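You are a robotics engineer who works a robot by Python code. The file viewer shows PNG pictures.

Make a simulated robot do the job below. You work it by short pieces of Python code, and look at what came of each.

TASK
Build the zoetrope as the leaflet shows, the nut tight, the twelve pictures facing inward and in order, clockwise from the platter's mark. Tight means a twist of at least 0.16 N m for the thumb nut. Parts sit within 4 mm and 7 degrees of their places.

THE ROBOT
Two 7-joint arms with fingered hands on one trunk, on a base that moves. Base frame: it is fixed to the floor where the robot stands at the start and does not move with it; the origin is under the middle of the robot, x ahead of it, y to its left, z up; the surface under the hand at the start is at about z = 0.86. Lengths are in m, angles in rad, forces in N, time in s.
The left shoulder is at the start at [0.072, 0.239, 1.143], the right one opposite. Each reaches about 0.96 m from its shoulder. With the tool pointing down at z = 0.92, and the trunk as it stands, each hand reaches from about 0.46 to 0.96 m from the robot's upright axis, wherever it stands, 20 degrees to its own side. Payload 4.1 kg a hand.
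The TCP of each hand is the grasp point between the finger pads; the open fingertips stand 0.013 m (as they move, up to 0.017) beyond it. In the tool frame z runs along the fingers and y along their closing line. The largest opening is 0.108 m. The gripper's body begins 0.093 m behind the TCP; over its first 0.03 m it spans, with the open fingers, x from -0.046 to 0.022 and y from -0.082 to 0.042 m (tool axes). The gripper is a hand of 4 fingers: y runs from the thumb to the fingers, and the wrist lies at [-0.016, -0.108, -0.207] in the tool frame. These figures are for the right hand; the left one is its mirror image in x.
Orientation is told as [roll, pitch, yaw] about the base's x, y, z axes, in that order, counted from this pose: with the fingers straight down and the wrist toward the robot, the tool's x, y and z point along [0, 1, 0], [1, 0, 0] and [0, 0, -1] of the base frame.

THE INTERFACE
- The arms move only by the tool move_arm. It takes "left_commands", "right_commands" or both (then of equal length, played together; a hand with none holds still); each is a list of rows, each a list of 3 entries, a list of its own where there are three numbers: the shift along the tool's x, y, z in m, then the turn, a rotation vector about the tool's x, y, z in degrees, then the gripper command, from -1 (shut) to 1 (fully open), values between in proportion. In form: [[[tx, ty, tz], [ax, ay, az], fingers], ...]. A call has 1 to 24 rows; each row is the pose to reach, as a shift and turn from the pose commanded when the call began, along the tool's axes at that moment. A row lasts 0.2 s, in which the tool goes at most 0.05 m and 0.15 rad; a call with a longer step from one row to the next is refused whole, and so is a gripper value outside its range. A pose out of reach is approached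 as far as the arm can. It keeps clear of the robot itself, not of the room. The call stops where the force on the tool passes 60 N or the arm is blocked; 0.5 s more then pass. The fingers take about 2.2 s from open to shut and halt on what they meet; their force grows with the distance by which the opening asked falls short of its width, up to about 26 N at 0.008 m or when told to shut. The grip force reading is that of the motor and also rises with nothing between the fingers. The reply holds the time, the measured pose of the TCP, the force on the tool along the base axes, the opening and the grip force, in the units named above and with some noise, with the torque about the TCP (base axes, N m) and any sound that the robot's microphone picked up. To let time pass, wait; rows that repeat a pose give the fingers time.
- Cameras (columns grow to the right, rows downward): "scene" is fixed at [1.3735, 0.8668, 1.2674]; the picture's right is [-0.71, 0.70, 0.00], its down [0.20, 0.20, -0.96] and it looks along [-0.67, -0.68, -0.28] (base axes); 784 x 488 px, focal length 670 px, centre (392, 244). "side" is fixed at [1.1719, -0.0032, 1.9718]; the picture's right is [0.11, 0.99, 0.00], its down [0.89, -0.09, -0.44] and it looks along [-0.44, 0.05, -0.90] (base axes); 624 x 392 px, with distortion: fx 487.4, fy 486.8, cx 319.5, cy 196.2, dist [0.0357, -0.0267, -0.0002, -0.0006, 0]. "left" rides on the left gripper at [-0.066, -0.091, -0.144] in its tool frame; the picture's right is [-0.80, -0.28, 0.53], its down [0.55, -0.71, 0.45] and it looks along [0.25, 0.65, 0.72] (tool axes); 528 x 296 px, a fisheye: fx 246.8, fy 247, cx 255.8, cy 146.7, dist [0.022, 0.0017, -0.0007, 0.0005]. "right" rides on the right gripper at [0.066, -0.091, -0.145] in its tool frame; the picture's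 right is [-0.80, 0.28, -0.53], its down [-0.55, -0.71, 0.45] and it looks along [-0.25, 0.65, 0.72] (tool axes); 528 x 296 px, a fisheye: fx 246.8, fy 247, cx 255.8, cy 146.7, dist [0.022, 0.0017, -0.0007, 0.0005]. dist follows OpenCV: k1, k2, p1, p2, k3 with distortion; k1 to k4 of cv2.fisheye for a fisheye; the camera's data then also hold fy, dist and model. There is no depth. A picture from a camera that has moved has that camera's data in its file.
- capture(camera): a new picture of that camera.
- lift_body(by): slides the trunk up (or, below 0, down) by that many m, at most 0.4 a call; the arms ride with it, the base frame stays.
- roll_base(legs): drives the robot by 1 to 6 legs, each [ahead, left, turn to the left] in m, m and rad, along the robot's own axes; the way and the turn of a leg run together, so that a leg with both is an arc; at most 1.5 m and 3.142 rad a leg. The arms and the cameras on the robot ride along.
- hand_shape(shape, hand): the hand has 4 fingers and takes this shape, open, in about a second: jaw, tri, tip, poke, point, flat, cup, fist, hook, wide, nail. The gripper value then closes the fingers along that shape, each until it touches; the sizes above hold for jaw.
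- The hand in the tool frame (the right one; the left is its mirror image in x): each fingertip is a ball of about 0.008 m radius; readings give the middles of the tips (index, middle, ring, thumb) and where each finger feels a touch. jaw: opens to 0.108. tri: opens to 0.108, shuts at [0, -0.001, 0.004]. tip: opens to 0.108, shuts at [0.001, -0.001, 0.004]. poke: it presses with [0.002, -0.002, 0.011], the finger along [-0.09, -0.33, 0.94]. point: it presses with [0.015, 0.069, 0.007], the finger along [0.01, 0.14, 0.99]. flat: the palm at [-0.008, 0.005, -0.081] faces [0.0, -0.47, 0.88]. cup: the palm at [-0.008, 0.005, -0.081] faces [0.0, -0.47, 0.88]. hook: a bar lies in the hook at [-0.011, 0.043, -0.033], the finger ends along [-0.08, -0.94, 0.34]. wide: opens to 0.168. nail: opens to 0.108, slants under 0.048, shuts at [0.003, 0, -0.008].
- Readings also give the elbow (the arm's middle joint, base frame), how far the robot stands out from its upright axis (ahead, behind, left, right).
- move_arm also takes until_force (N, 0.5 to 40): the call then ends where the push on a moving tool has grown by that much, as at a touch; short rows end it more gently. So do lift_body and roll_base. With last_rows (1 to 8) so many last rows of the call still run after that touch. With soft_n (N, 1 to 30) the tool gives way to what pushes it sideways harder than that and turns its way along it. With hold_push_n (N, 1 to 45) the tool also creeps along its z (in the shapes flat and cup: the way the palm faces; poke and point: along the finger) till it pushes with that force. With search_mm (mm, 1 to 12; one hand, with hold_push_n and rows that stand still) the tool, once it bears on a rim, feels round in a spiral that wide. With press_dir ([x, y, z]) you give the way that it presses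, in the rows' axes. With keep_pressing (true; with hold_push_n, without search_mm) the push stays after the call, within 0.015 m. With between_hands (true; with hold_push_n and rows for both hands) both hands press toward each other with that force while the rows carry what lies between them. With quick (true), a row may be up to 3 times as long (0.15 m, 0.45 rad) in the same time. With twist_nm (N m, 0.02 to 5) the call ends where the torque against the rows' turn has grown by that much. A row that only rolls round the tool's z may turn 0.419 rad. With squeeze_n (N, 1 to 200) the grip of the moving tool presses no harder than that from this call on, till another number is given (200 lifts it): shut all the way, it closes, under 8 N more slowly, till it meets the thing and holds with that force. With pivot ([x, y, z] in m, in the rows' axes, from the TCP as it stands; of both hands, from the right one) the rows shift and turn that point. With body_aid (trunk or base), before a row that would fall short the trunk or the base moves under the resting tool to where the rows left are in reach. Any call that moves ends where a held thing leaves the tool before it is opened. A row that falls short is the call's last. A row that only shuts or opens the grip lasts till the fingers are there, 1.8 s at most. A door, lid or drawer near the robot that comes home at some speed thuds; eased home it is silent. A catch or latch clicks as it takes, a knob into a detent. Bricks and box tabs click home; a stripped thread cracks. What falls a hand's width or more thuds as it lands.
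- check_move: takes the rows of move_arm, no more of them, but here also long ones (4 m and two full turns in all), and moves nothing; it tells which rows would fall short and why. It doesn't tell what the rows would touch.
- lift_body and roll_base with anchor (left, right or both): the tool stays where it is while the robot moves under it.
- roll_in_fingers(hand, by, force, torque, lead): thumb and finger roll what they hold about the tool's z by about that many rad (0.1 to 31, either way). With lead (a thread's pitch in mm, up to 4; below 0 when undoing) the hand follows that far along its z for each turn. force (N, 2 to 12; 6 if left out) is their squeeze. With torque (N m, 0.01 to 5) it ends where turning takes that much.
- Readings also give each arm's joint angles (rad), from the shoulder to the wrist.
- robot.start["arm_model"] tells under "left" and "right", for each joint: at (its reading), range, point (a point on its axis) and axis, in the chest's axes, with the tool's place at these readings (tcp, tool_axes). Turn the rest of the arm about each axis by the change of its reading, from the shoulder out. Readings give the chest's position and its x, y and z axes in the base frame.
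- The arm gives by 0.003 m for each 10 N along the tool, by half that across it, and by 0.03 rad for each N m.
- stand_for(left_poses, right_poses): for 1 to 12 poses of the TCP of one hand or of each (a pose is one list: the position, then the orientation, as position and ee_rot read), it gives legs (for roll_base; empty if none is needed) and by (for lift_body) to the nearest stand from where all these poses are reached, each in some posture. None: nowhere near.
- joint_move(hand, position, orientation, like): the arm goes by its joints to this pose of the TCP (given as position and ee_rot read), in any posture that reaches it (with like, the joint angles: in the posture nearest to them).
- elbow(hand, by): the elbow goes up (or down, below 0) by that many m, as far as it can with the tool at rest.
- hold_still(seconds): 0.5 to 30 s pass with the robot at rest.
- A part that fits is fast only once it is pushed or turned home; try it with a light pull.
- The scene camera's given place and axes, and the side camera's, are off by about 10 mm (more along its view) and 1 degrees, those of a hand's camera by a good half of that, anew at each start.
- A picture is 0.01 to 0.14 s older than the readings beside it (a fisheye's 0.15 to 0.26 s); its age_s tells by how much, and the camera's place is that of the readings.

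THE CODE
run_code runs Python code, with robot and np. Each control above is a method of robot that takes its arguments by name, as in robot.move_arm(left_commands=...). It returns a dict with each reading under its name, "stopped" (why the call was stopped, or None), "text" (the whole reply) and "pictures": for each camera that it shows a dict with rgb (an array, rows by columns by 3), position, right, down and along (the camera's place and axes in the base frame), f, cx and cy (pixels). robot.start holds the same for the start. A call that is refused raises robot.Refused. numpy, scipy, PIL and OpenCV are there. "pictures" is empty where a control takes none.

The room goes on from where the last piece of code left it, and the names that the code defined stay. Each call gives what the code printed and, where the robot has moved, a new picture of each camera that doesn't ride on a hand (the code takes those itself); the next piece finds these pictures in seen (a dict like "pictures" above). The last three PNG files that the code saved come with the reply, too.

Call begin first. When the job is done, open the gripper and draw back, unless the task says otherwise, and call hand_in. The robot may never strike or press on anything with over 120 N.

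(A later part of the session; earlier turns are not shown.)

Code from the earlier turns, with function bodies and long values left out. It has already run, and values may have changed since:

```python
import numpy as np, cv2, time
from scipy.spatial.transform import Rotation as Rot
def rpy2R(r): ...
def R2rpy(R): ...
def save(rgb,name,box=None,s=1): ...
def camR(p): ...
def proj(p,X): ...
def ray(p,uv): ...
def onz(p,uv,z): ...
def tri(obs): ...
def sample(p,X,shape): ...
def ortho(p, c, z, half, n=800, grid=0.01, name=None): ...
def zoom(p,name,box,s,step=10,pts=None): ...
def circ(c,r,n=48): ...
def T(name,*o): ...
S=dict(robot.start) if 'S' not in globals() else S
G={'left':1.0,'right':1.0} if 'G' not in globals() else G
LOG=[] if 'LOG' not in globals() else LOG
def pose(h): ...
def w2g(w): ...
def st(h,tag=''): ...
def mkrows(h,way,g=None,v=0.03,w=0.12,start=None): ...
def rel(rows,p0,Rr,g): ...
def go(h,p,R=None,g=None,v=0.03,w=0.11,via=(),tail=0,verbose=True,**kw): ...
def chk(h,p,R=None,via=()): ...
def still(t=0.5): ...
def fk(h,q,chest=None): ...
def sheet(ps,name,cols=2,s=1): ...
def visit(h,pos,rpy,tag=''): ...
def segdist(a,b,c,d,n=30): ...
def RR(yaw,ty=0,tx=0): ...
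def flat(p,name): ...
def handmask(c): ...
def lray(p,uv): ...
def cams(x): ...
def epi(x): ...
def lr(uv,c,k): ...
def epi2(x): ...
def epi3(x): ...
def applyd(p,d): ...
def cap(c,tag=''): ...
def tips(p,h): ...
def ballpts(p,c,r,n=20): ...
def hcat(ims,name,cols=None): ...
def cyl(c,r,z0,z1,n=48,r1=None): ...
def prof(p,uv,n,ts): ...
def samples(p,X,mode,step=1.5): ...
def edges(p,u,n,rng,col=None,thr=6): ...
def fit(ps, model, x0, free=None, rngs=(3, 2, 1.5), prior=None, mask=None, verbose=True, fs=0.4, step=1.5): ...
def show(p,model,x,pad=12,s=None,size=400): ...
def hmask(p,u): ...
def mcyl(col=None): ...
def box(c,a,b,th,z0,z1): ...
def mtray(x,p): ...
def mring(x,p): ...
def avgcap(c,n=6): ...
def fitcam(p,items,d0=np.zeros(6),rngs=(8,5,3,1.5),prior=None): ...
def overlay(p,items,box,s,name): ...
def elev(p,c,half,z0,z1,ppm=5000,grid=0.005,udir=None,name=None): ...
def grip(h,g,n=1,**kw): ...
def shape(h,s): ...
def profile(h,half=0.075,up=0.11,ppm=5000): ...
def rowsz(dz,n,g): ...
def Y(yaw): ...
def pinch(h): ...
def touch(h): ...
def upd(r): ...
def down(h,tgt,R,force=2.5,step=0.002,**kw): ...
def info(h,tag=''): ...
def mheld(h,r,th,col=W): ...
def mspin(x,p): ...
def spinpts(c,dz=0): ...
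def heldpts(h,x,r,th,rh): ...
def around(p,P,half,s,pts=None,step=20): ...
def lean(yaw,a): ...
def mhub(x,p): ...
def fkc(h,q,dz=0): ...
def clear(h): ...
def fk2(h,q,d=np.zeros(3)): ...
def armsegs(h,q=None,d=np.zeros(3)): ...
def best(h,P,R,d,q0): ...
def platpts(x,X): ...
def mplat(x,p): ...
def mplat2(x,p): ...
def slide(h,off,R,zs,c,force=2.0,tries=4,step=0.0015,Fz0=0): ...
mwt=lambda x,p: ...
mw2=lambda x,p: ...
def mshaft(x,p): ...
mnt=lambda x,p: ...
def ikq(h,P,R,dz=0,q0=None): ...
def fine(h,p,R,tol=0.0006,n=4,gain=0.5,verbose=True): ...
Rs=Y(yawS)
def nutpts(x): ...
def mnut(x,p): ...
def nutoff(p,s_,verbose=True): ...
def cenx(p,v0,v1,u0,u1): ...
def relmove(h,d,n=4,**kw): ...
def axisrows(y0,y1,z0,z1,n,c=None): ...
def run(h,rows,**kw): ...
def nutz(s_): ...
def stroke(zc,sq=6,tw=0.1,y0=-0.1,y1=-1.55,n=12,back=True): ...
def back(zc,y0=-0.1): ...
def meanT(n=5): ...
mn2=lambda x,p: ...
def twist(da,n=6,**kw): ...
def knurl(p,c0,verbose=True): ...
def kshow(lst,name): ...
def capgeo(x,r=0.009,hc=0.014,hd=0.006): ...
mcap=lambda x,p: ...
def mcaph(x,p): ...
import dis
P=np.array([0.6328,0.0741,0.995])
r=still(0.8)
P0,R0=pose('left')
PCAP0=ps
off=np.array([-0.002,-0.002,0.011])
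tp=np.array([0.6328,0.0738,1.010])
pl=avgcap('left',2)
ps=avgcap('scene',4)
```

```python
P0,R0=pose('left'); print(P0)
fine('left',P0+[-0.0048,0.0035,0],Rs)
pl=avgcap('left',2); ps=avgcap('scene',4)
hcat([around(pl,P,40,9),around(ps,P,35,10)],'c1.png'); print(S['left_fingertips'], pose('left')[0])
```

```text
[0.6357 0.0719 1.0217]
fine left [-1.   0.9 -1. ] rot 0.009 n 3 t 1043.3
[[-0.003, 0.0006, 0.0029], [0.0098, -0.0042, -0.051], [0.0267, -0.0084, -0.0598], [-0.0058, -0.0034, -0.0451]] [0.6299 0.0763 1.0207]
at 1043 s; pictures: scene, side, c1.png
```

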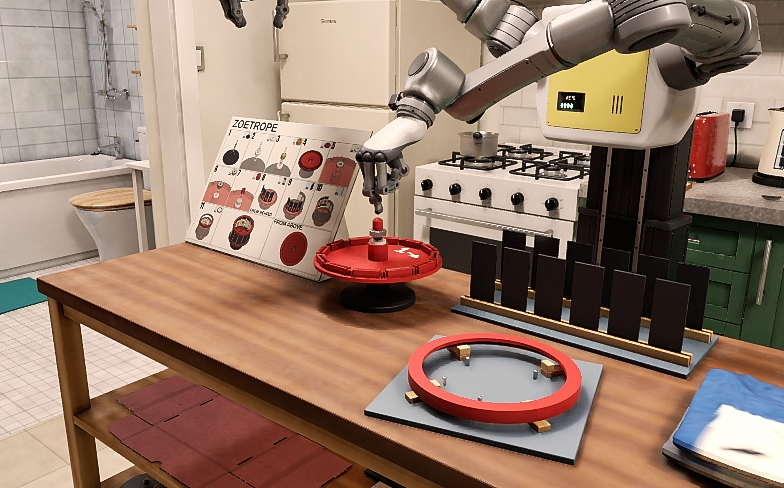

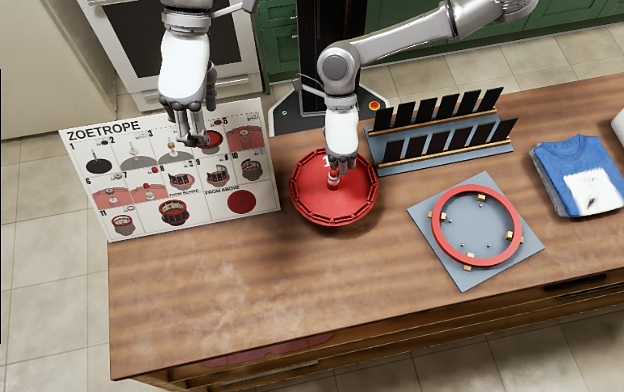

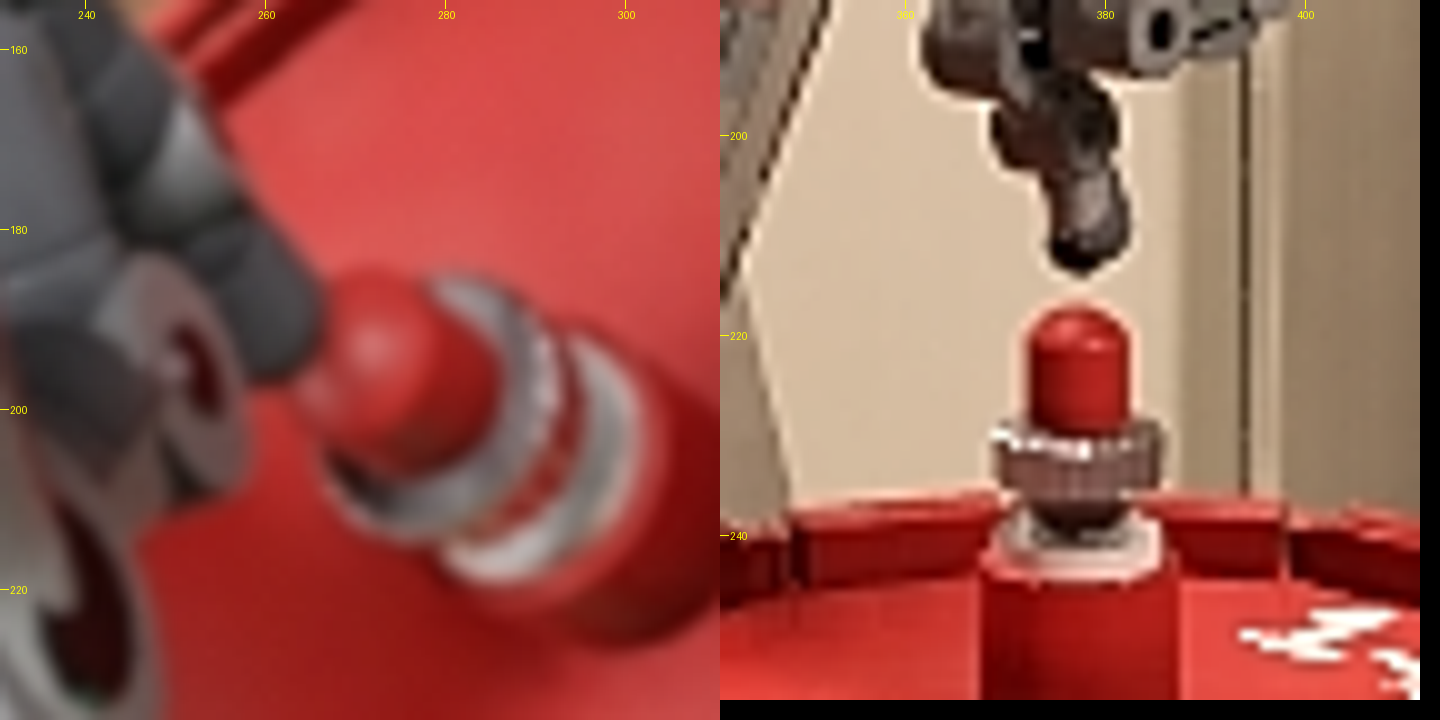

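```python
P0,R0=pose('left')
r=down('left',P0+[0,0,-0.012],Rs,force=2.0,step=0.001)
for k in range(3):
    r=relmove('left',[0,0,-0.004],n=8,until_force=3.0)
    snd=[l for l in r['text'].split('\n') if 'sound' in l or 'click' in l or 'hear' in l]
    still(0.5); F=S['left_mean force']; print(k,F,S['left_position'],snd,touch('left'))
    if np.hypot(F[0],F[1])>3.5 or F[2]>10: break
ps=avgcap('scene',4)
P1,_=pose('left')
go('left',P1+[0,0,0.03],Rs,v=0.006)
ps2=avgcap('scene',6)
hcat([around(PCAP0,P,25,10),around(ps,P,25,10),around(ps2,P,25,10)],'c1.png')
```

```text
down left t 1045.7 p [0.6293, 0.0771, 1.0149] rot [0.011, -0.008, -0.007] F [-0.2, 0.5, 0.5] T [-0.04, 0.01, -0.03] w 0.0 gf 0.0 stop: stopped in row 9 (left hand): the force on the tool changed by as much as was asked; the commanded pose now lies on the row's line, as far along as the tool got
   touch None tips [[-0.0038, -0.0005, 0.0025], [0.0098, -0.0042, -0.051], [0.0267, -0.0084, -0.0598], [-0.0058, -0.0034, -0.0451]]
rel [ 0.3 -0.1 -0.2] stopped in row 6 (left hand): the force on the tool changed by as much as was asked; the commanded pose now lies on the row's line, as far along as the tool got
0 [-0.3, 0.0, 1.16] [0.6296, 0.077, 1.0147] [] [[-0.005, 0.0054, 0.0117], None, None, None]
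rel [0.2 0.5 0. ] stopped in row 5 (left hand): the force on the tool changed by as much as was asked; the commanded pose now lies on the row's line, as far along as the tool got
1 [0.13, 0.39, 0.71] [0.629, 0.0771, 1.0149] [] [[-0.0049, 0.0062, 0.0114], None, None, None]
rel [ 0.8 -1.7  0.6] stopped in row 7 (left hand): the force on the tool changed by as much as was asked; the commanded pose now lies on the row's line, as far along as the tool got
2 [-0.67, -0.19, 1.61] [0.6283, 0.0777, 1.0153] [] [[-0.0045, 0.004, 0.0121], None, None, None]
 left t 1053.7 p [0.6291, 0.0762, 1.0444] rot [-0.005, -0.01, -0.006] F [0.2, -0.3, -1.0] T [0.0, 0.02, 0.01] w 0.0 gf 0.1 stop: None
at 1054 s; pictures: scene, side, c1.png
```

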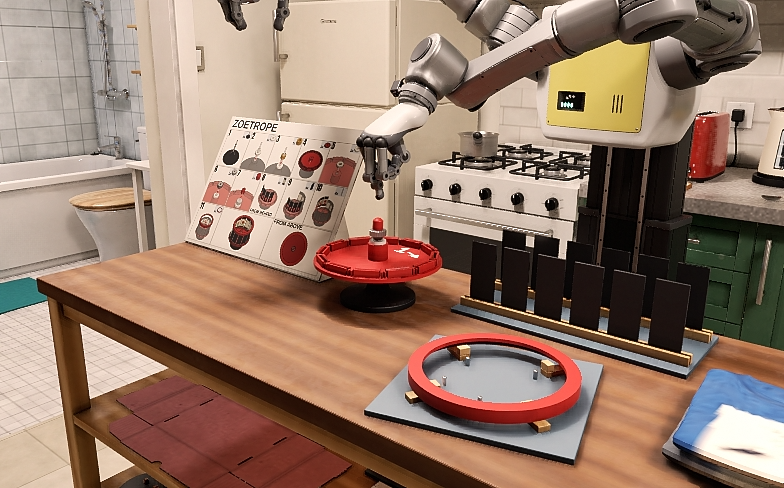

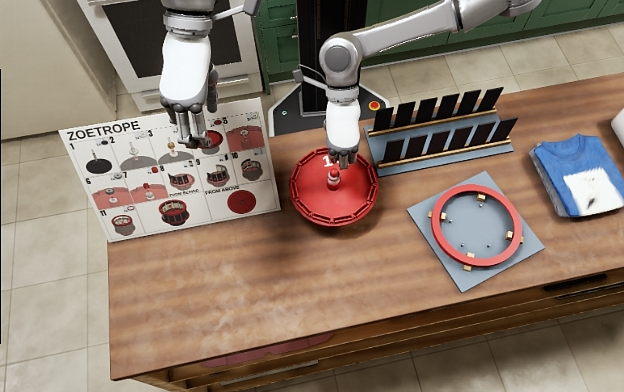

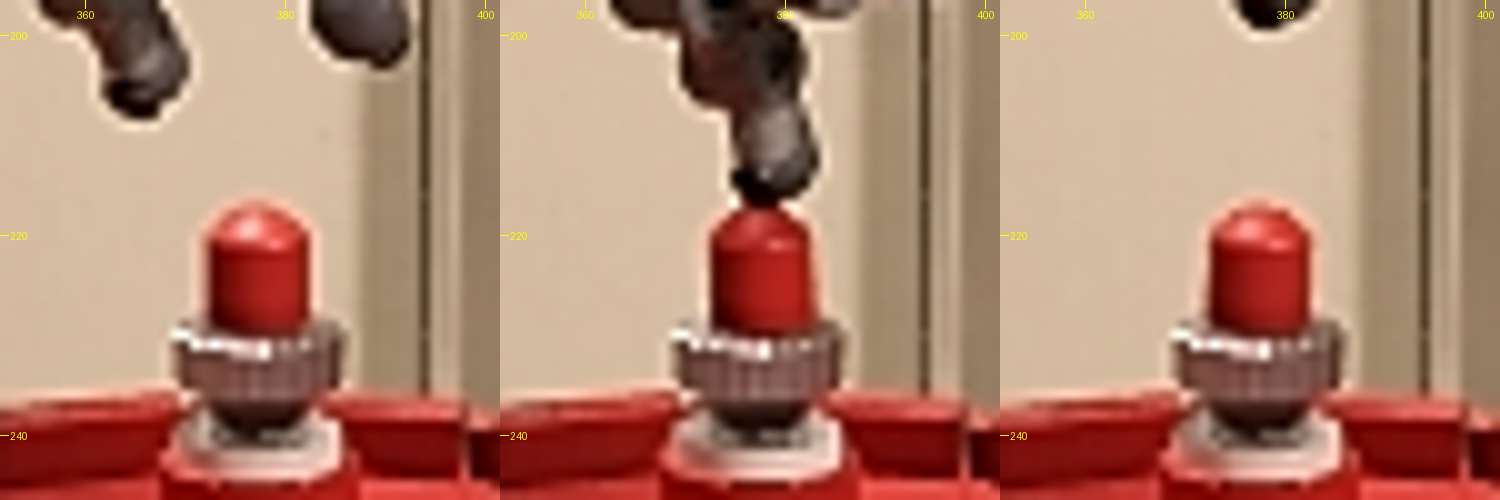

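```python
go('left',np.array([0.6298,0.0765,1.021]),Rs,v=0.006)
fine('left',np.array([0.6298,0.0765,1.019]),Rs)
r=down('left',pose('left')[0]*[0,0,1]+[0.6298,0.0765,-0.008],Rs,force=2.0,step=0.001)
r=upd(robot.move_arm(left_commands=[[[0,0,0],[0,0,0],1.0]]*10,hold_push_n=8,press_dir=[0,0,1]))
print(r['text'][:700]); print([l for l in r['text'].split('\n') if not l.startswith(('left_','right_'))])
ps=avgcap('scene',4)
P1,_=pose('left')
go('left',P1+[0,0,0.03],Rs,v=0.006)
ps3=avgcap('scene',6)
hcat([around(PCAP0,P,25,10),around(ps,P,25,10),around(ps3,P,25,10)],'c1.png')
```

```text
left t 1054.9 p [0.6299, 0.0778, 1.0221] rot [0.0, -0.002, -0.007] F [-0.5, -0.7, -1.0] T [0.01, 0.01, -0.02] w 0.0 gf 0.0 stop: None
fine left [-0.6 -0.3 -0.6] rot 0.005 n 3 t 1057.7
down left t 1059.8 p [0.6303, 0.0774, 1.0143] rot [0.005, -0.006, -0.011] F [-0.6, -0.8, 0.7] T [-0.01, 0.02, -0.01] w 0.0 gf 0.0 stop: stopped in row 8 (left hand): the force on the tool changed by as much as was asked; the commanded pose now lies on the row's line, as far along as the tool got
   touch [[-0.0058, 0.0031, 0.0111], None, None, None] tips [[-0.0035, -0.001, 0.0028], [0.0098, -0.0042, -0.051], [0.0267, -0.0084, -0.0598], [-0.0057, -0.0037, -0.0444]]
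time: 1062.2
left_position: [0.6299, 0.0773, 1.0143]
left_ee_rot: [0.003, -0.007, -0.011]
left_contact_force: [-1.6, 1.9, 6.3]
left_mean force: [-0.86, 0.66, 7.27]
left_torque: [0.0, -0.02, 0.04]
left_gripper_width: 0.0
left_gripper_force: 0.2
left_shape: poke
left_fingertips: [[-0.003, 0.0005, 0.0032], [0.0098, -0.0042, -0.051], [0.0267, -0.0084, -0.0598], [-0.0059, -0.0031, -0.0436]]
left_touch: [[-0.0068, 0.0035, 0.0105], -, -, -]
left_joint angles: [1.6, 0.48, -1.709, 1.799, 0.881, -1.25, 1.871]
left_elbow: [0.4733, 0.4166, 1.3145]
right_position: [0.6994, -0.1493, 1.3124]
right_ee_rot: [0.002, -0.006, -0.306]
right_contact_force: [-0.7, 0.4, 0.2]
right_mean force: [-0.1, -0.07, -0.01]
r
['time: 1062.2', "left joints allow a turn about the tool's z of: [1.047, -1.745]", 'trunk travel left (down, up): [-0.78, 0.16]', 'robot x, y, heading: [0.0009, 0.1464, -0.003]', 'stands out: [0.766, 0.293, 0.333, 0.531]', 'chest position: [-0.0202, 0.1491, 1.2757]', 'chest axes: [[0.9999, -0.0023, 0.0164], [0.0022, 1.0, 0.001], [-0.0164, -0.001, 0.9999]]', 'stops so far: 1']
 left t 1063.6 p [0.6296, 0.0768, 1.0414] rot [0.005, -0.006, -0.011] F [-0.4, 0.2, -0.7] T [0.02, -0.01, 0.01] w 0.0 gf 0.1 stop: None
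at 1064 s; pictures: scene, side, c1.png
```

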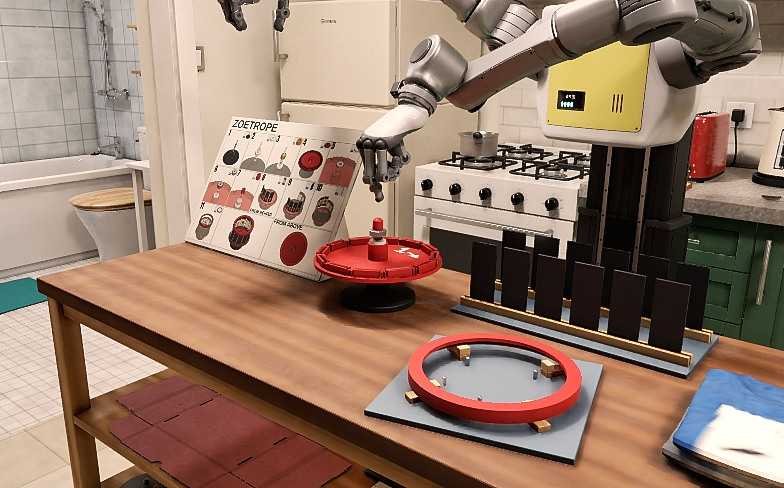

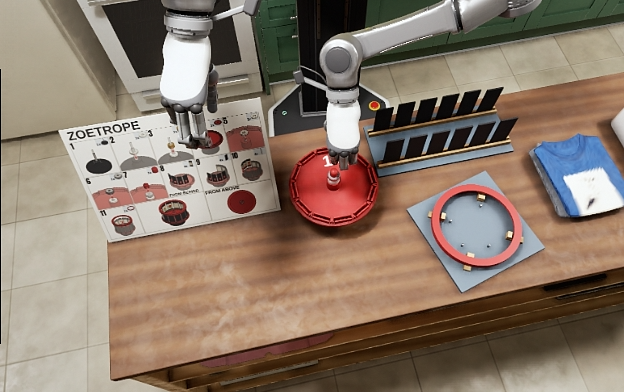

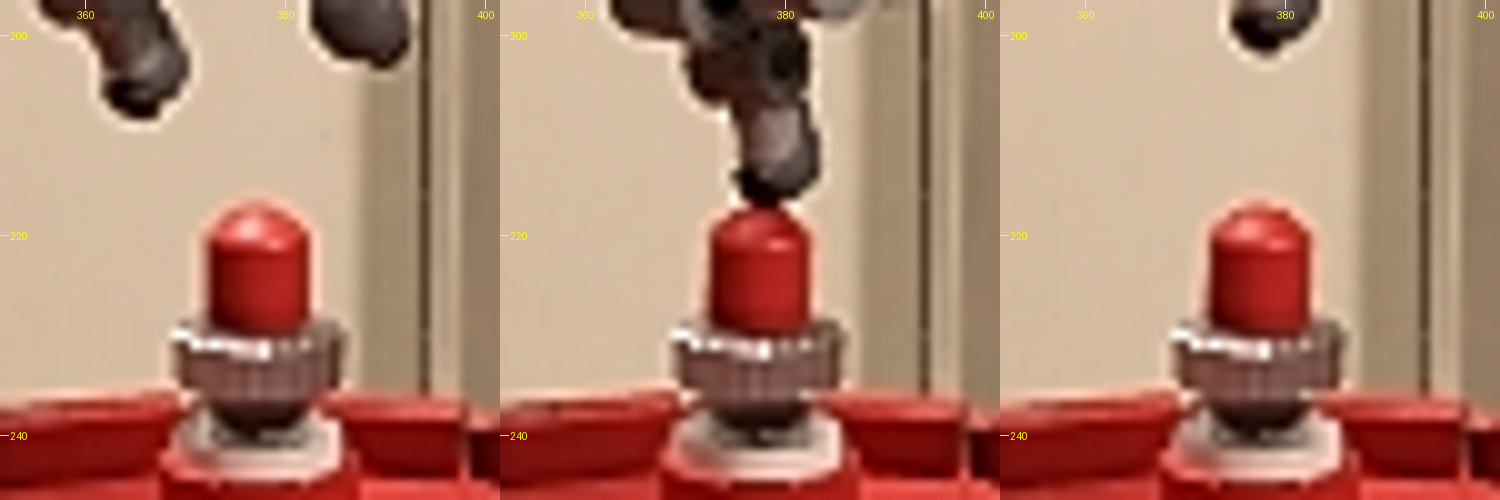

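```python
am=robot.start['arm_model']['left']
print([ (np.round(j['range'],2).tolist()) for j in am['joints']] if 'joints' in am else am)
for nm,p,yw in [('far R',(0.555,0.235,0.965),0.12),('far L',(0.52,0.52,0.965),0.12),('near R',(0.455,0.223,0.965),0.12),('near L',(0.42,0.51,0.965),0.12),('near R up',(0.455,0.223,1.1),0.12),('near L up',(0.42,0.51,1.1),0.12),
    ('s0',(0.727,0.074,1.03),0),('s0 up',(0.727,0.074,1.17),0),('s30',(0.714,0.121,1.03),0.52),('s60',(0.68,0.155,1.03),1.05),('s-30',(0.714,0.027,1.03),-0.52),('s-60',(0.68,-0.007,1.03),-1.05)]:
    q,e=ikq('left',np.array(p),Y(yw)); print(nm,np.round(q,2),round(e,4))
print(np.round(armsegs('left'),3) if callable(armsegs) else '')
```

```text
{'at': [0.11135, 1.54113, 0.51697, 2.18149, 1.52402, -1.59331, 0.6264], 'range': [[-1.15192, 2.96706], [-0.40143, 2.56563], [-2.56563, 2.56563], [0.03491, 2.51327], [-2.86234, 2.86234], [-2.00713, 2.00713], [-3.00197, 3.00197]], 'point': [[0.0887, 0.1636, -0.0037], [0.0911, 0.2371, -0.0035], [0.0952, 0.3519, -0.0065], [0.1306, 0.6192, 0.0043], [0.2154, 0.583, 0.0649], [0.3927, 0.5047, 0.1955], [0.4244, 0.5052, 0.1506]], 'axis': [[-0.0049, -0.9548, -0.2972], [0.9954, -0.033, 0.0898], [-0.0355, -0.999, 0.0265], [0.5692, -0.042, -0.8211], [-0.6526, 0.5844, -0.4823], [-0.473, -0.8114, -0.3433], [-0.5771, -0.0091, 0.8166]], 'slides': [False, False, False, False, False, False, False], 'tcp': [0.4947, 0.4905, -0.0147], 'tool_axes': [[-0.0071, 1.0, 0.0061], [0.9995, 0.0073, -0.0305], [-0.0305, 0.0059, -0.9995]]}
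far R [ 1.4   0.99 -1.84  2.16  0.5  -0.74  1.39] 0.0
far L [ 1.53  1.57 -2.26  2.1   0.54 -0.14  0.99] 0.0
near R [ 1.34  1.   -1.88  2.42  0.3  -0.98  1.56] 0.0
near L [ 1.22  1.78 -2.04  2.35  0.28 -0.25  1.06] 0.0
near R up [ 2.15  1.01 -2.4   2.51  0.37 -0.62  1.95] 0.001
near L up [ 2.34  2.05 -2.57  2.51  1.37 -0.68  0.26] 0.155
s0 [ 1.55  0.51 -1.6   1.43  1.25 -0.7   0.69] 0.0
s0 up [ 1.64  0.56 -1.35  1.44  1.4  -0.97  0.56] 0.0
s30 [ 1.59  0.58 -1.7   1.61  0.94 -0.94  1.46] 0.0
s60 [ 1.59  0.57 -1.69  1.74  0.95 -1.35  1.97] 0.0
s-30 [ 1.4   0.33 -1.17  1.16  1.54 -0.96 -0.24] 0.001
s-60 [ 1.41  0.11 -0.91  0.83  1.67 -1.31 -0.94] 0.001
[[[0.077 0.38  1.309]
  [0.458 0.417 1.342]]

 [[0.458 0.417 1.342]
  [0.49  0.415 1.343]]

 [[0.49  0.415 1.343]
  [0.474 0.112 1.213]]

 [[0.474 0.112 1.213]
  [0.524 0.093 1.25 ]]

 [[0.524 0.093 1.25 ]
  [0.557 0.093 1.206]]]
at 1064 s; pictures: none, as the robot has not moved
```

```python
tests=[('far R',(0.555,0.235,0.965),0.12),('far L',(0.52,0.52,0.965),0.12),('near R',(0.455,0.223,0.965),0.12),('near L',(0.42,0.51,0.965),0.12),('near R up',(0.455,0.223,1.12),0.12),('near L up',(0.42,0.51,1.12),0.12),
    ('s0',(0.727,0.074,1.03),0),('s0 up',(0.727,0.074,1.17),0),('s30',(0.714,0.121,1.03),0.52),('s60',(0.68,0.155,1.03),1.05)]
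for bx,by,dz in [(-0.08,0,0),(-0.08,-0.06,0.03),(-0.11,-0.10,0.03),(-0.08,-0.06,0.08)]:
    print('---',bx,by,dz)
    for nm,p,yw in tests:
        q,e=ikq('left',np.array(p)-[bx,by,0],Y(yw),dz); print('  ',nm,np.round(q,2),round(e,4))
```

```text
--- -0.08 0 0
   far R [ 1.47  0.91 -1.86  1.91  0.69 -0.58  1.24] 0.0
   far L [ 1.65  1.36 -2.4   1.84  0.51  0.03  1.17] 0.0
   near R [ 1.39  0.97 -1.84  2.21  0.46 -0.8   1.44] 0.0
   near L [ 1.44  1.61 -2.16  2.18  0.52 -0.21  0.97] 0.0
   near R up [ 1.67  1.12 -1.68  2.35  0.95 -0.87  1.25] 0.0
   near L up [ 1.57  1.81 -1.71  2.34  1.53 -0.62  0.25] 0.0
   s0 [ 1.48  0.29 -1.34  0.91  1.43 -0.82  0.19] 0.001
   s0 up [ 1.63  0.34 -1.2   0.91  1.49 -1.03  0.17] 0.001
   s30 [ 1.57  0.45 -1.66  1.24  1.12 -0.85  1.16] 0.0
   s60 [ 1.59  0.47 -1.68  1.4   1.02 -1.22  1.76] 0.0
--- -0.08 -0.06 0.03
   far R [ 1.41  1.   -1.91  1.89  0.62 -0.47  1.22] 0.0
   far L [ 1.06  1.46 -1.51  1.81  1.61 -0.4  -0.11] 0.001
   near R [ 1.31  1.09 -1.87  2.18  0.37 -0.69  1.39] 0.0
   near L [ 1.39  1.62 -2.23  2.    0.38 -0.01  1.05] 0.0
   near R up [ 1.61  1.25 -1.76  2.37  0.87 -0.76  1.17] 0.0
   near L up [ 1.51  1.85 -1.74  2.23  1.7  -0.56 -0.03] 0.001
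   s0 [ 1.41  0.41 -1.37  1.02  1.43 -0.77  0.18] 0.001
   s0 up [ 1.55  0.48 -1.23  1.08  1.48 -0.98  0.18] 0.0
   s30 [ 1.52  0.55 -1.71  1.31  1.07 -0.77  1.18] 0.0
   s60 [ 1.52  0.58 -1.72  1.48  0.95 -1.16  1.77] 0.0
--- -0.11 -0.1 0.03
   far R [ 1.46  1.01 -2.    1.78  0.72 -0.33  1.13] 0.0
   far L [ 0.83  1.38 -1.12  1.6   1.75 -0.62 -0.37] 0.001
   near R [ 1.32  1.15 -1.89  2.1   0.44 -0.56  1.29] 0.0
   near L [ 1.09  1.62 -1.66  1.96  1.63 -0.28 -0.16] 0.001
   near R up [ 1.62  1.31 -1.79  2.28  0.98 -0.67  1.01] 0.0
   near L up [ 1.42  1.81 -1.62  2.05  1.9  -0.61 -0.25] 0.001
   s0 [ 1.38  0.37 -1.23  0.81  1.49 -0.84 -0.07] 0.001
   s0 up [ 1.54  0.45 -1.15  0.88  1.53 -1.03 -0.02] 0.001
   s30 [ 1.49  0.56 -1.67  1.19  1.16 -0.73  1.  ] 0.0
   s60 [ 1.51  0.61 -1.72  1.39  0.97 -1.08  1.67] 0.0
--- -0.08 -0.06 0.08
   far R [ 1.3   0.94 -1.89  1.79  0.51 -0.45  1.26] 0.0
   far L [ 1.01  1.39 -1.55  1.74  1.57 -0.32 -0.11] 0.001
   near R [ 1.21  1.03 -1.87  2.09  0.25 -0.66  1.43] 0.0
   near L [ 1.04  1.56 -1.9   1.93  0.32 -0.03  1.04] 0.0
   near R up [ 1.52  1.2  -1.82  2.33  0.68 -0.73  1.26] 0.0
   near L up [ 1.42  1.8  -1.81  2.21  1.54 -0.43  0.05] 0.001
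   s0 [ 1.36  0.36 -1.39  0.94  1.42 -0.71  0.14] 0.001
   s0 up [ 1.5   0.47 -1.29  1.08  1.46 -0.91  0.19] 0.0
   s30 [ 1.46  0.51 -1.76  1.25  1.01 -0.7   1.23] 0.0
   s60 [ 1.46  0.54 -1.75  1.42  0.88 -1.11  1.81] 0.0
at 1064 s; pictures: none, as the robot has not moved
```

```python
go('left',np.array([0.62,0.12,1.16]),Y(0.12),v=0.03,via=[(np.array([0.6296,0.0768,1.12]),Y(0))])
print(clear('left'),clear('right'))
r=upd(robot.roll_base(legs=[[-0.08,-0.03,0]])); print(r['stopped'],S['robot x, y, heading'],S['chest position'])
r=upd(robot.lift_body(by=0.03)); print(r['stopped'],S['chest position'])
shape('left','tri'); grip('left',w2g(0.03),3)
print(S['left_fingertips'],S['left_gripper_width'],S['left_joint angles'],clear('left'),clear('right'),pose('left')[0],pose('right')[0])
```

```text
!! stop: None err 0.0334 0.010
halt left t 1065.1 p [0.5926, 0.1009, 1.1607] rot [-0.007, -0.007, 0.122] F [-0.4, 0.3, -1.3] T [0.0, -0.02, 0.02] w 0.0 gf 0.1 stop: None
Traceback (most recent call last):
  File "code107", line 1, in <module>
    go('left',np.array([0.62,0.12,1.16]),Y(0.12),v=0.03,via=[(np.array([0.6296,0.0768,1.12]),Y(0))])
    ~~^^^^^^^^^^^^^^^^^^^^^^^^^^^^^^^^^^^^^^^^^^^^^^^^^^^^^^^^^^^^^^^^^^^^^^^^^^^^^^^^^^^^^^^^^^^^^^
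RuntimeError: move fell short: time: 1065.1
left_position: [0.5926, 0.1009, 1.1607]
left_ee_rot: [-0.007, -0.007, 0.122]
left_contact_force: [-0.4, 0.3, -1.3]
left_torque: [0.0, -0.02, 0.02]
left_gripper_width: 0.0
left_gripper_force: 0.1
left_shape: poke
left_fingertips: [[-0.003, 0.0005, 0.0032], [0.0098, -0.0042, -0.051], [0.0267, -0.0084, -0.0598], [-0.006, -0.0029, -0.0452]]
left_joint angles: [1.799, 0.627, -1.539, 1.991,
at 1065 s; pictures: scene, side
```

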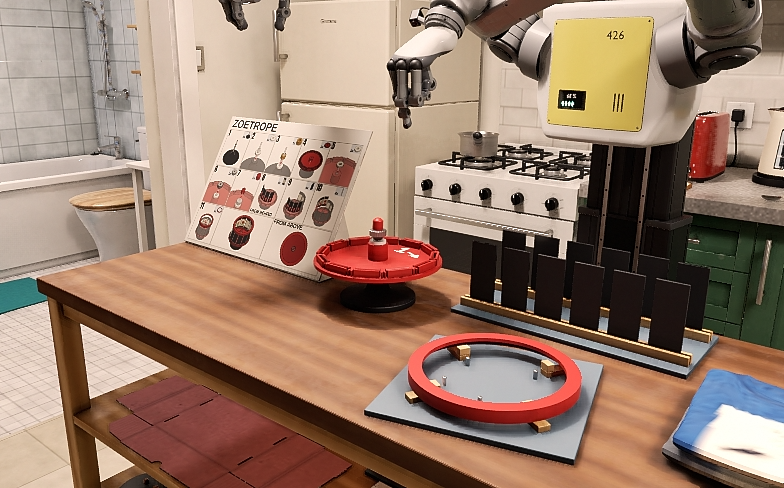

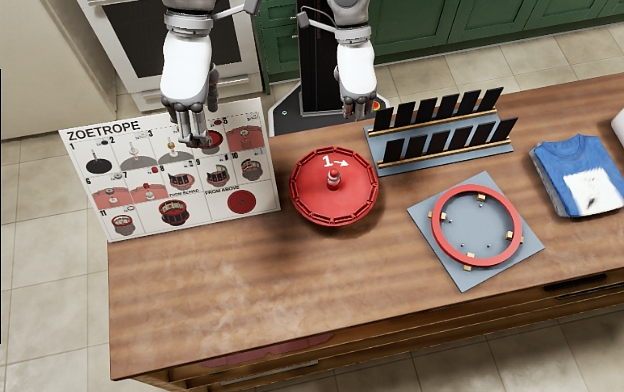

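```python
print(S['text']); r=still(0.5); print(pose('left')[0], S['left_joint angles'], S['left_elbow'], S['chest position'])
print(LOG[-1] if isinstance(LOG[-1],str) else type(LOG[-1]))
```

```text
time: 1065.1
left_position: [0.5926, 0.1009, 1.1607]
left_ee_rot: [-0.007, -0.007, 0.122]
left_contact_force: [-0.4, 0.3, -1.3]
left_torque: [0.0, -0.02, 0.02]
left_gripper_width: 0.0
left_gripper_force: 0.1
left_shape: poke
left_fingertips: [[-0.003, 0.0005, 0.0032], [0.0098, -0.0042, -0.051], [0.0267, -0.0084, -0.0598], [-0.006, -0.0029, -0.0452]]
left_joint angles: [1.799, 0.627, -1.539, 1.991, 1.157, -1.461, 1.929]
left_elbow: [0.4573, 0.4416, 1.4086]
right_position: [0.6969, -0.1492, 1.3131]
right_ee_rot: [0.002, -0.006, -0.306]
right_contact_force: [0.0, -0.1, 0.5]
right_torque: [0.03, 0.02, 0.02]
right_gripper_width: 0.05
right_gripper_force: 0.1
right_shape: tri
right_fingertips: [[0.01, 0.0318, 0.0036], [-0.0085, 0.0317, 0.0041], [-0.0266, -0.0074, -0.0601], [-0.0034, -0.0336, 0.003]]
right_joint angles: [2.121, 1.154, -1.95, 1.312, -1.428, 1.131, -2.306]
right_elbow: [0.3297, -0.2971, 1.5116]
left joints allow a turn about the tool's z of: [4.363, -1.92]
trunk travel left (down, up): [-0.78, 0.16]
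robot x, y, heading: [0.0009, 0.1465, -0.003]
stands out: [0.766, 0.293, 0.362, 0.532]
chest position: [-0.0199, 0.1487, 1.277]
chest axes: [[0.9999, -0.0023, 0.0162], [0.0023, 1.0, 0.0008], [-0.0162, -0.0008, 0.9999]]
stops so far: 1
[0.5928 0.1009 1.1603] [1.799, 0.625, -1.539, 1.991, 1.161, -1.463, 1.927] [0.4543, 0.4455, 1.4106] [-0.0194, 0.1486, 1.2771]
<class 'dict'>
at 1066 s; pictures: scene, side
```

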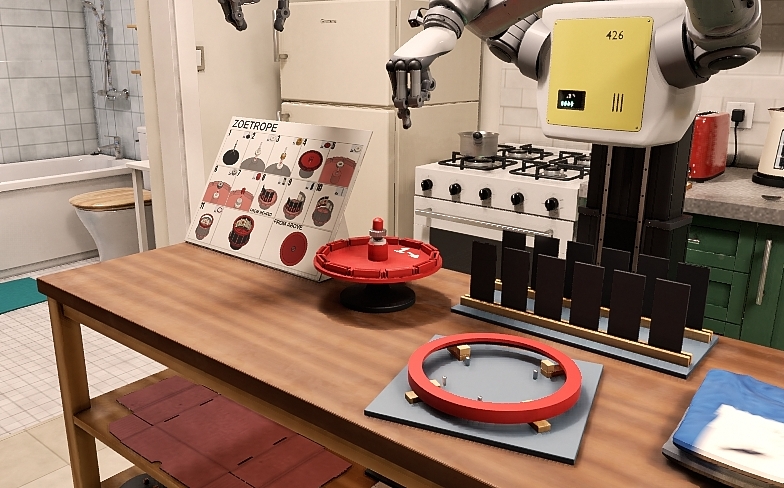

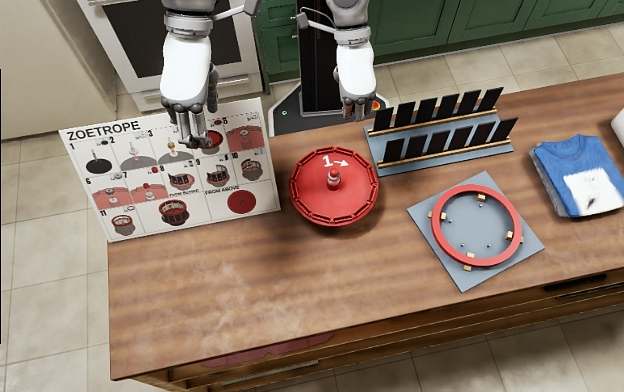

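```python
import types, builtins
def usedglobals(fn):
    out=set()
    def rec(co):
        for ins in dis.get_instructions(co):
            if ins.opname in('LOAD_GLOBAL','LOAD_NAME'): out.add(ins.argval)
        for k_ in co.co_consts:
            if isinstance(k_,types.CodeType): rec(k_)
    rec(fn.__code__); return out
U_={}
for n_,f_ in list(globals().items()):
    if isinstance(f_,types.FunctionType) and f_.__globals__ is globals():
        for g_ in usedglobals(f_):
            if g_ in globals() and not isinstance(globals()[g_],(types.FunctionType,types.ModuleType,type)): U_.setdefault(g_,[]).append(n_)
for k_,v_ in U_.items(): print(k_,v_[:8])
print(R0); print(Rs)
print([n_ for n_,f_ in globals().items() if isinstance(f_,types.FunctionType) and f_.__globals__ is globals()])
```

```text
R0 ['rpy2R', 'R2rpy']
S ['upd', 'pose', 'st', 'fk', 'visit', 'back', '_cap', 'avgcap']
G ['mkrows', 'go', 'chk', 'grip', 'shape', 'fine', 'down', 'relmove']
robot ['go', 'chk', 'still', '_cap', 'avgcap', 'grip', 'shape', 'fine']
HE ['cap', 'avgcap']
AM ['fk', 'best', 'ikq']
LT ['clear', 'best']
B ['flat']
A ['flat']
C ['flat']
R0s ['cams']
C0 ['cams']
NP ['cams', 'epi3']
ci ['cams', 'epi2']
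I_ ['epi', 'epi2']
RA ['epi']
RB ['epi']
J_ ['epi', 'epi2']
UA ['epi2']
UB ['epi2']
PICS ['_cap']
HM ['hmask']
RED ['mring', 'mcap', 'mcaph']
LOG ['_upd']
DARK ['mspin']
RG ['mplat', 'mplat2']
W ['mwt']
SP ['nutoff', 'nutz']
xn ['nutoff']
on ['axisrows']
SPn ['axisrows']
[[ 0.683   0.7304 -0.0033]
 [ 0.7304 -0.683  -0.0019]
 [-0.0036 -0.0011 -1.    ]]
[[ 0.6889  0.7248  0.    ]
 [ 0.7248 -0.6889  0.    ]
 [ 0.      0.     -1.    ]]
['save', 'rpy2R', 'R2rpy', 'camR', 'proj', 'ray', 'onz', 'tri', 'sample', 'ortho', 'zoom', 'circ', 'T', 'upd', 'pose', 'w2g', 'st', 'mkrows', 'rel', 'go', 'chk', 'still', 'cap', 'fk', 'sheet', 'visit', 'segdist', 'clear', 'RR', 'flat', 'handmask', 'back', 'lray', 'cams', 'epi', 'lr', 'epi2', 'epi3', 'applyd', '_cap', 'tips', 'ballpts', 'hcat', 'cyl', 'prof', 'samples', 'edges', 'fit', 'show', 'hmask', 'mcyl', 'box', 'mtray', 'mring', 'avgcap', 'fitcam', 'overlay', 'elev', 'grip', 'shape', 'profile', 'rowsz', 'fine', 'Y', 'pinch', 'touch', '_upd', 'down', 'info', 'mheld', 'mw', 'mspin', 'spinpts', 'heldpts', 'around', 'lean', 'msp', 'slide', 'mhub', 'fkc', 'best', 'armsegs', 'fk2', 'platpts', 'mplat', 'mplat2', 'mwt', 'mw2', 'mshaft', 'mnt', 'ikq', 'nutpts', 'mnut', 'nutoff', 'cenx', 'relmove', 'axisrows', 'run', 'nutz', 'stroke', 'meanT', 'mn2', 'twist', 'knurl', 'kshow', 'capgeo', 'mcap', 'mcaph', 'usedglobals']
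at 1066 s; pictures: none, as the robot has not moved
```

```python
R0=np.array([[0.,1,0],[1,0,0],[0,0,-1]])
_t=rpy2R([0.1,-0.2,0.3]).copy()
def rpy2R(rpy,_R=R0.copy()): return Rot.from_euler('xyz',rpy).as_matrix()@_R
def R2rpy(R_,_R=R0.copy()): return Rot.from_matrix(R_@_R.T).as_euler('xyz')
print(np.abs(_t-rpy2R([0.1,-0.2,0.3])).max(), np.round(Y(0),2), np.round(pose('left')[1],3))
for nm,p,yw in tests:
    for bx,by,dz in [(0,0,0),(-0.08,-0.03,0.03),(-0.05,0,0.03)]:
        q,e=ikq('left',np.array(p)-[bx,by,0],Y(yw),dz,q0=[1.3,1.2,-1.2,1.7,1.3,-1.1,0.5]); print('  ',nm,(bx,by,dz),np.round(q,2),round(e,4))
```

```text
0.0 [[ 0.  1.  0.]
 [ 1.  0.  0.]
 [ 0.  0. -1.]] [[-0.121  0.993  0.004]
 [ 0.993  0.121 -0.005]
 [-0.005  0.003 -1.   ]]
   far R (0, 0, 0) [ 0.95  0.73 -1.27  2.18  0.46 -1.66  1.67] 0.0
   far R (-0.08, -0.03, 0.03) [ 0.96  0.74 -1.25  1.91  0.48 -1.43  1.53] 0.0
   far R (-0.05, 0, 0.03) [ 0.95  0.69 -1.27  1.98  0.45 -1.52  1.6 ] 0.0
   far L (0, 0, 0) [ 0.59  1.47 -1.08  2.28  0.49 -1.02  1.45] 0.0
   far L (-0.08, -0.03, 0.03) [ 0.64  1.32 -1.06  1.98  0.59 -0.93  1.26] 0.0
   far L (-0.05, 0, 0.03) [ 0.6   1.32 -1.06  2.1   0.51 -1.01  1.35] 0.0
   near R (0, 0, 0) [ 0.85  0.67 -1.33  2.42  0.34 -1.92  1.78] 0.0
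   near R (-0.08, -0.03, 0.03) [ 0.85  0.75 -1.27  2.2   0.36 -1.64  1.66] 0.0
   near R (-0.05, 0, 0.03) [ 0.85  0.67 -1.31  2.25  0.33 -1.75  1.71] 0.0
   near L (0, 0, 0) [ 0.89  1.68 -1.7   2.51  0.13 -0.96  1.82] 0.001
   near L (-0.08, -0.03, 0.03) [ 0.45  1.48 -1.05  2.26  0.39 -0.95  1.47] 0.0
   near L (-0.05, 0, 0.03) [ 0.42  1.47 -1.06  2.36  0.31 -1.05  1.54] 0.0
   near R up (0, 0, 0) [ 1.26  0.75 -1.1   2.51  0.99 -2.01  1.94] 1.238
   near R up (-0.08, -0.03, 0.03) [ 1.21  0.89 -1.21  2.39  0.8  -1.75  1.77] 0.0
   near R up (-0.05, 0, 0.03) [ 1.24  0.81 -1.23  2.44  0.81 -1.84  1.88] 0.0
   near L up (0, 0, 0) [-1.15  1.93  0.98  2.51  1.01 -0.96  1.37] 1.56
   near L up (-0.08, -0.03, 0.03) [ 0.99  1.77 -1.26  2.44  0.82 -0.96  1.39] 0.0
   near L up (-0.05, 0, 0.03) [ 0.29  0.75  0.04  2.51  0.68 -2.01  0.75] 0.115
   s0 (0, 0, 0) [ 1.38  0.35 -1.33  1.4   0.78 -1.33  1.43] 0.0
   s0 (-0.08, -0.03, 0.03) [ 1.4   0.27 -1.38  1.01  0.87 -1.09  1.22] 0.0
   s0 (-0.05, 0, 0.03) [ 1.39  0.25 -1.38  1.11  0.82 -1.16  1.31] 0.0
   s0 up (0, 0, 0) [ 1.61  0.43 -1.28  1.44  1.01 -1.43  1.38] 0.0
   s0 up (-0.08, -0.03, 0.03) [ 1.59  0.35 -1.33  1.09  1.05 -1.24  1.16] 0.0
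   s0 up (-0.05, 0, 0.03) [ 1.59  0.34 -1.32  1.19  1.01 -1.3   1.26] 0.0
   s30 (0, 0, 0) [ 1.39  0.34 -1.35  1.41  0.81 -1.65  1.87] 0.0
   s30 (-0.08, -0.03, 0.03) [ 1.41  0.26 -1.41  1.03  0.84 -1.4   1.68] 0.0
   s30 (-0.05, 0, 0.03) [ 1.4   0.25 -1.4   1.13  0.82 -1.48  1.76] 0.0
   s60 (0, 0, 0) [ 1.4   0.31 -1.33  1.41  0.97 -1.95  2.34] 0.0
   s60 (-0.08, -0.03, 0.03) [ 1.42  0.23 -1.41  1.    0.95 -1.71  2.11] 0.0
   s60 (-0.05, 0, 0.03) [ 1.41  0.22 -1.39  1.11  0.94 -1.79  2.2 ] 0.0
at 1066 s; pictures: none, as the robot has not moved
```

```python
go('left',np.array([0.62,0.20,1.17]),Y(0.12),v=0.03)
print(clear('left'),clear('right'))
r=upd(robot.roll_base(legs=[[-0.08,-0.05,0]])); print(r['stopped'],S['robot x, y, heading'],S['chest position'])
r=upd(robot.lift_body(by=0.035)); print(r['stopped'],S['chest position'])
shape('left','tri'); grip('left',w2g(0.03),3)
print(S['left_fingertips'],S['left_gripper_width'],S['left_joint angles'],clear('left'),clear('right'),pose('left')[0],pose('right')[0])
```

```text
left t 1066.9 p [0.6204, 0.2006, 1.1688] rot [-0.006, -0.004, 0.119] F [0.0, 0.2, 0.1] T [-0.01, -0.02, -0.01] w 0.0 gf 0.0 stop: None
[0.637 0.68  0.362 0.362 0.354] [0.444 0.46  0.426 0.407 0.372]
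None [-0.0766, 0.1033, -0.002] [-0.0993, 0.0991, 1.2765]
None [-0.0999, 0.0998, 1.3099]
[[-0.0094, 0.0215, 0.0046], [0.009, 0.0229, 0.0036], [0.0267, -0.0084, -0.0598], [0.0013, -0.0231, 0.003]] 0.0318 [1.766, 0.86, -1.566, 2.058, 1.148, -1.377, 1.775] [0.653 0.669 0.368 0.368 0.342] [0.526 0.532 0.461 0.433 0.389] [0.5407 0.1538 1.2041] [ 0.6197 -0.1984  1.347 ]
at 1073 s; pictures: scene, side
```

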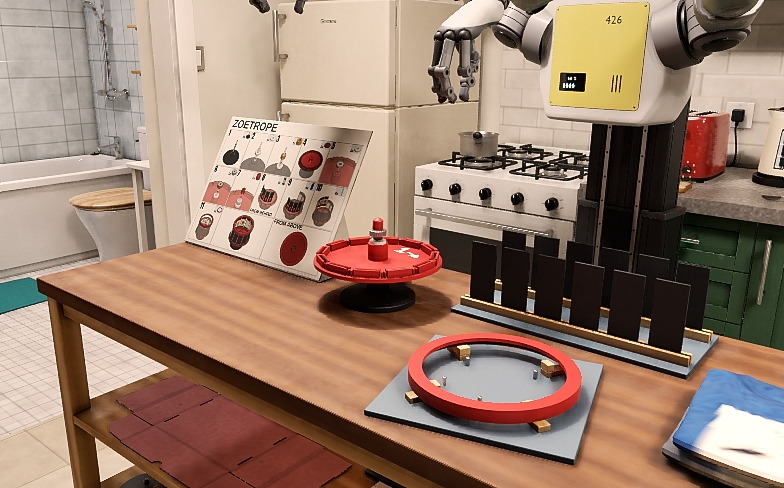

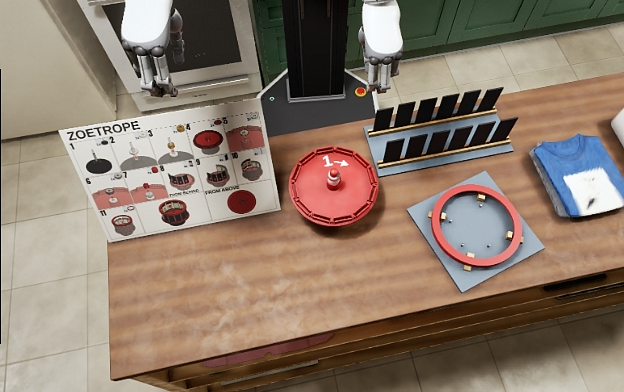

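```python
RK=Y(0.12); RV=[]
for p_ in [(0.54,0.25,1.04),(0.53,0.38,1.04),(0.51,0.50,1.04),(0.43,0.48,1.04),(0.44,0.36,1.04),(0.455,0.23,1.04)]:
    go('left',np.array(p_),RK,v=0.025); still(0.5); RV.append(avgcap('left',3)); print(S['left_joint angles'])
sheet(RV,'rv.png',cols=2,s=1.8)
```

```text
left t 1075.9 p [0.5402, 0.2495, 1.0402] rot [-0.004, -0.004, 0.121] F [0.6, 0.2, -0.4] T [0.0, 0.0, 0.02] w 0.0312 gf 0.1 stop: None
[1.442, 0.977, -1.728, 2.105, 0.714, -1.206, 1.845]
 left t 1078.1 p [0.53, 0.3799, 1.0405] rot [-0.002, -0.004, 0.119] F [0.4, 0.5, -0.2] T [-0.02, -0.02, 0.0] w 0.0312 gf 0.0 stop: None
[1.388, 1.276, -1.766, 2.15, 0.668, -1.011, 1.684]
 left t 1080.0 p [0.5103, 0.4984, 1.0411] rot [-0.007, 0.002, 0.118] F [-0.3, -0.6, 0.3] T [0.01, 0.01, 0.01] w 0.0312 gf 0.1 stop: None
[1.325, 1.515, -1.791, 2.108, 0.686, -0.777, 1.492]
 left t 1081.7 p [0.4302, 0.4815, 1.0418] rot [0.001, -0.002, 0.121] F [0.4, 0.1, -0.7] T [0.02, 0.0, -0.01] w 0.0312 gf 0.1 stop: None
[1.26, 1.635, -1.812, 2.347, 0.504, -0.867, 1.628]
 left t 1083.7 p [0.44, 0.3604, 1.0403] rot [0.002, 0.004, 0.119] F [0.6, 0.0, 0.9] T [0.03, 0.03, -0.01] w 0.0312 gf 0.0 stop: None
[1.335, 1.347, -1.782, 2.421, 0.534, -1.169, 1.829]
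 left t 1086.0 p [0.456, 0.2304, 1.0396] rot [0.002, 0.002, 0.119] F [-0.5, 0.1, 0.7] T [0.02, 0.02, -0.02] w 0.0312 gf 0.1 stop: None
[1.408, 0.979, -1.733, 2.347, 0.637, -1.396, 2.002]
at 1086 s; pictures: scene, side, rv.png
```

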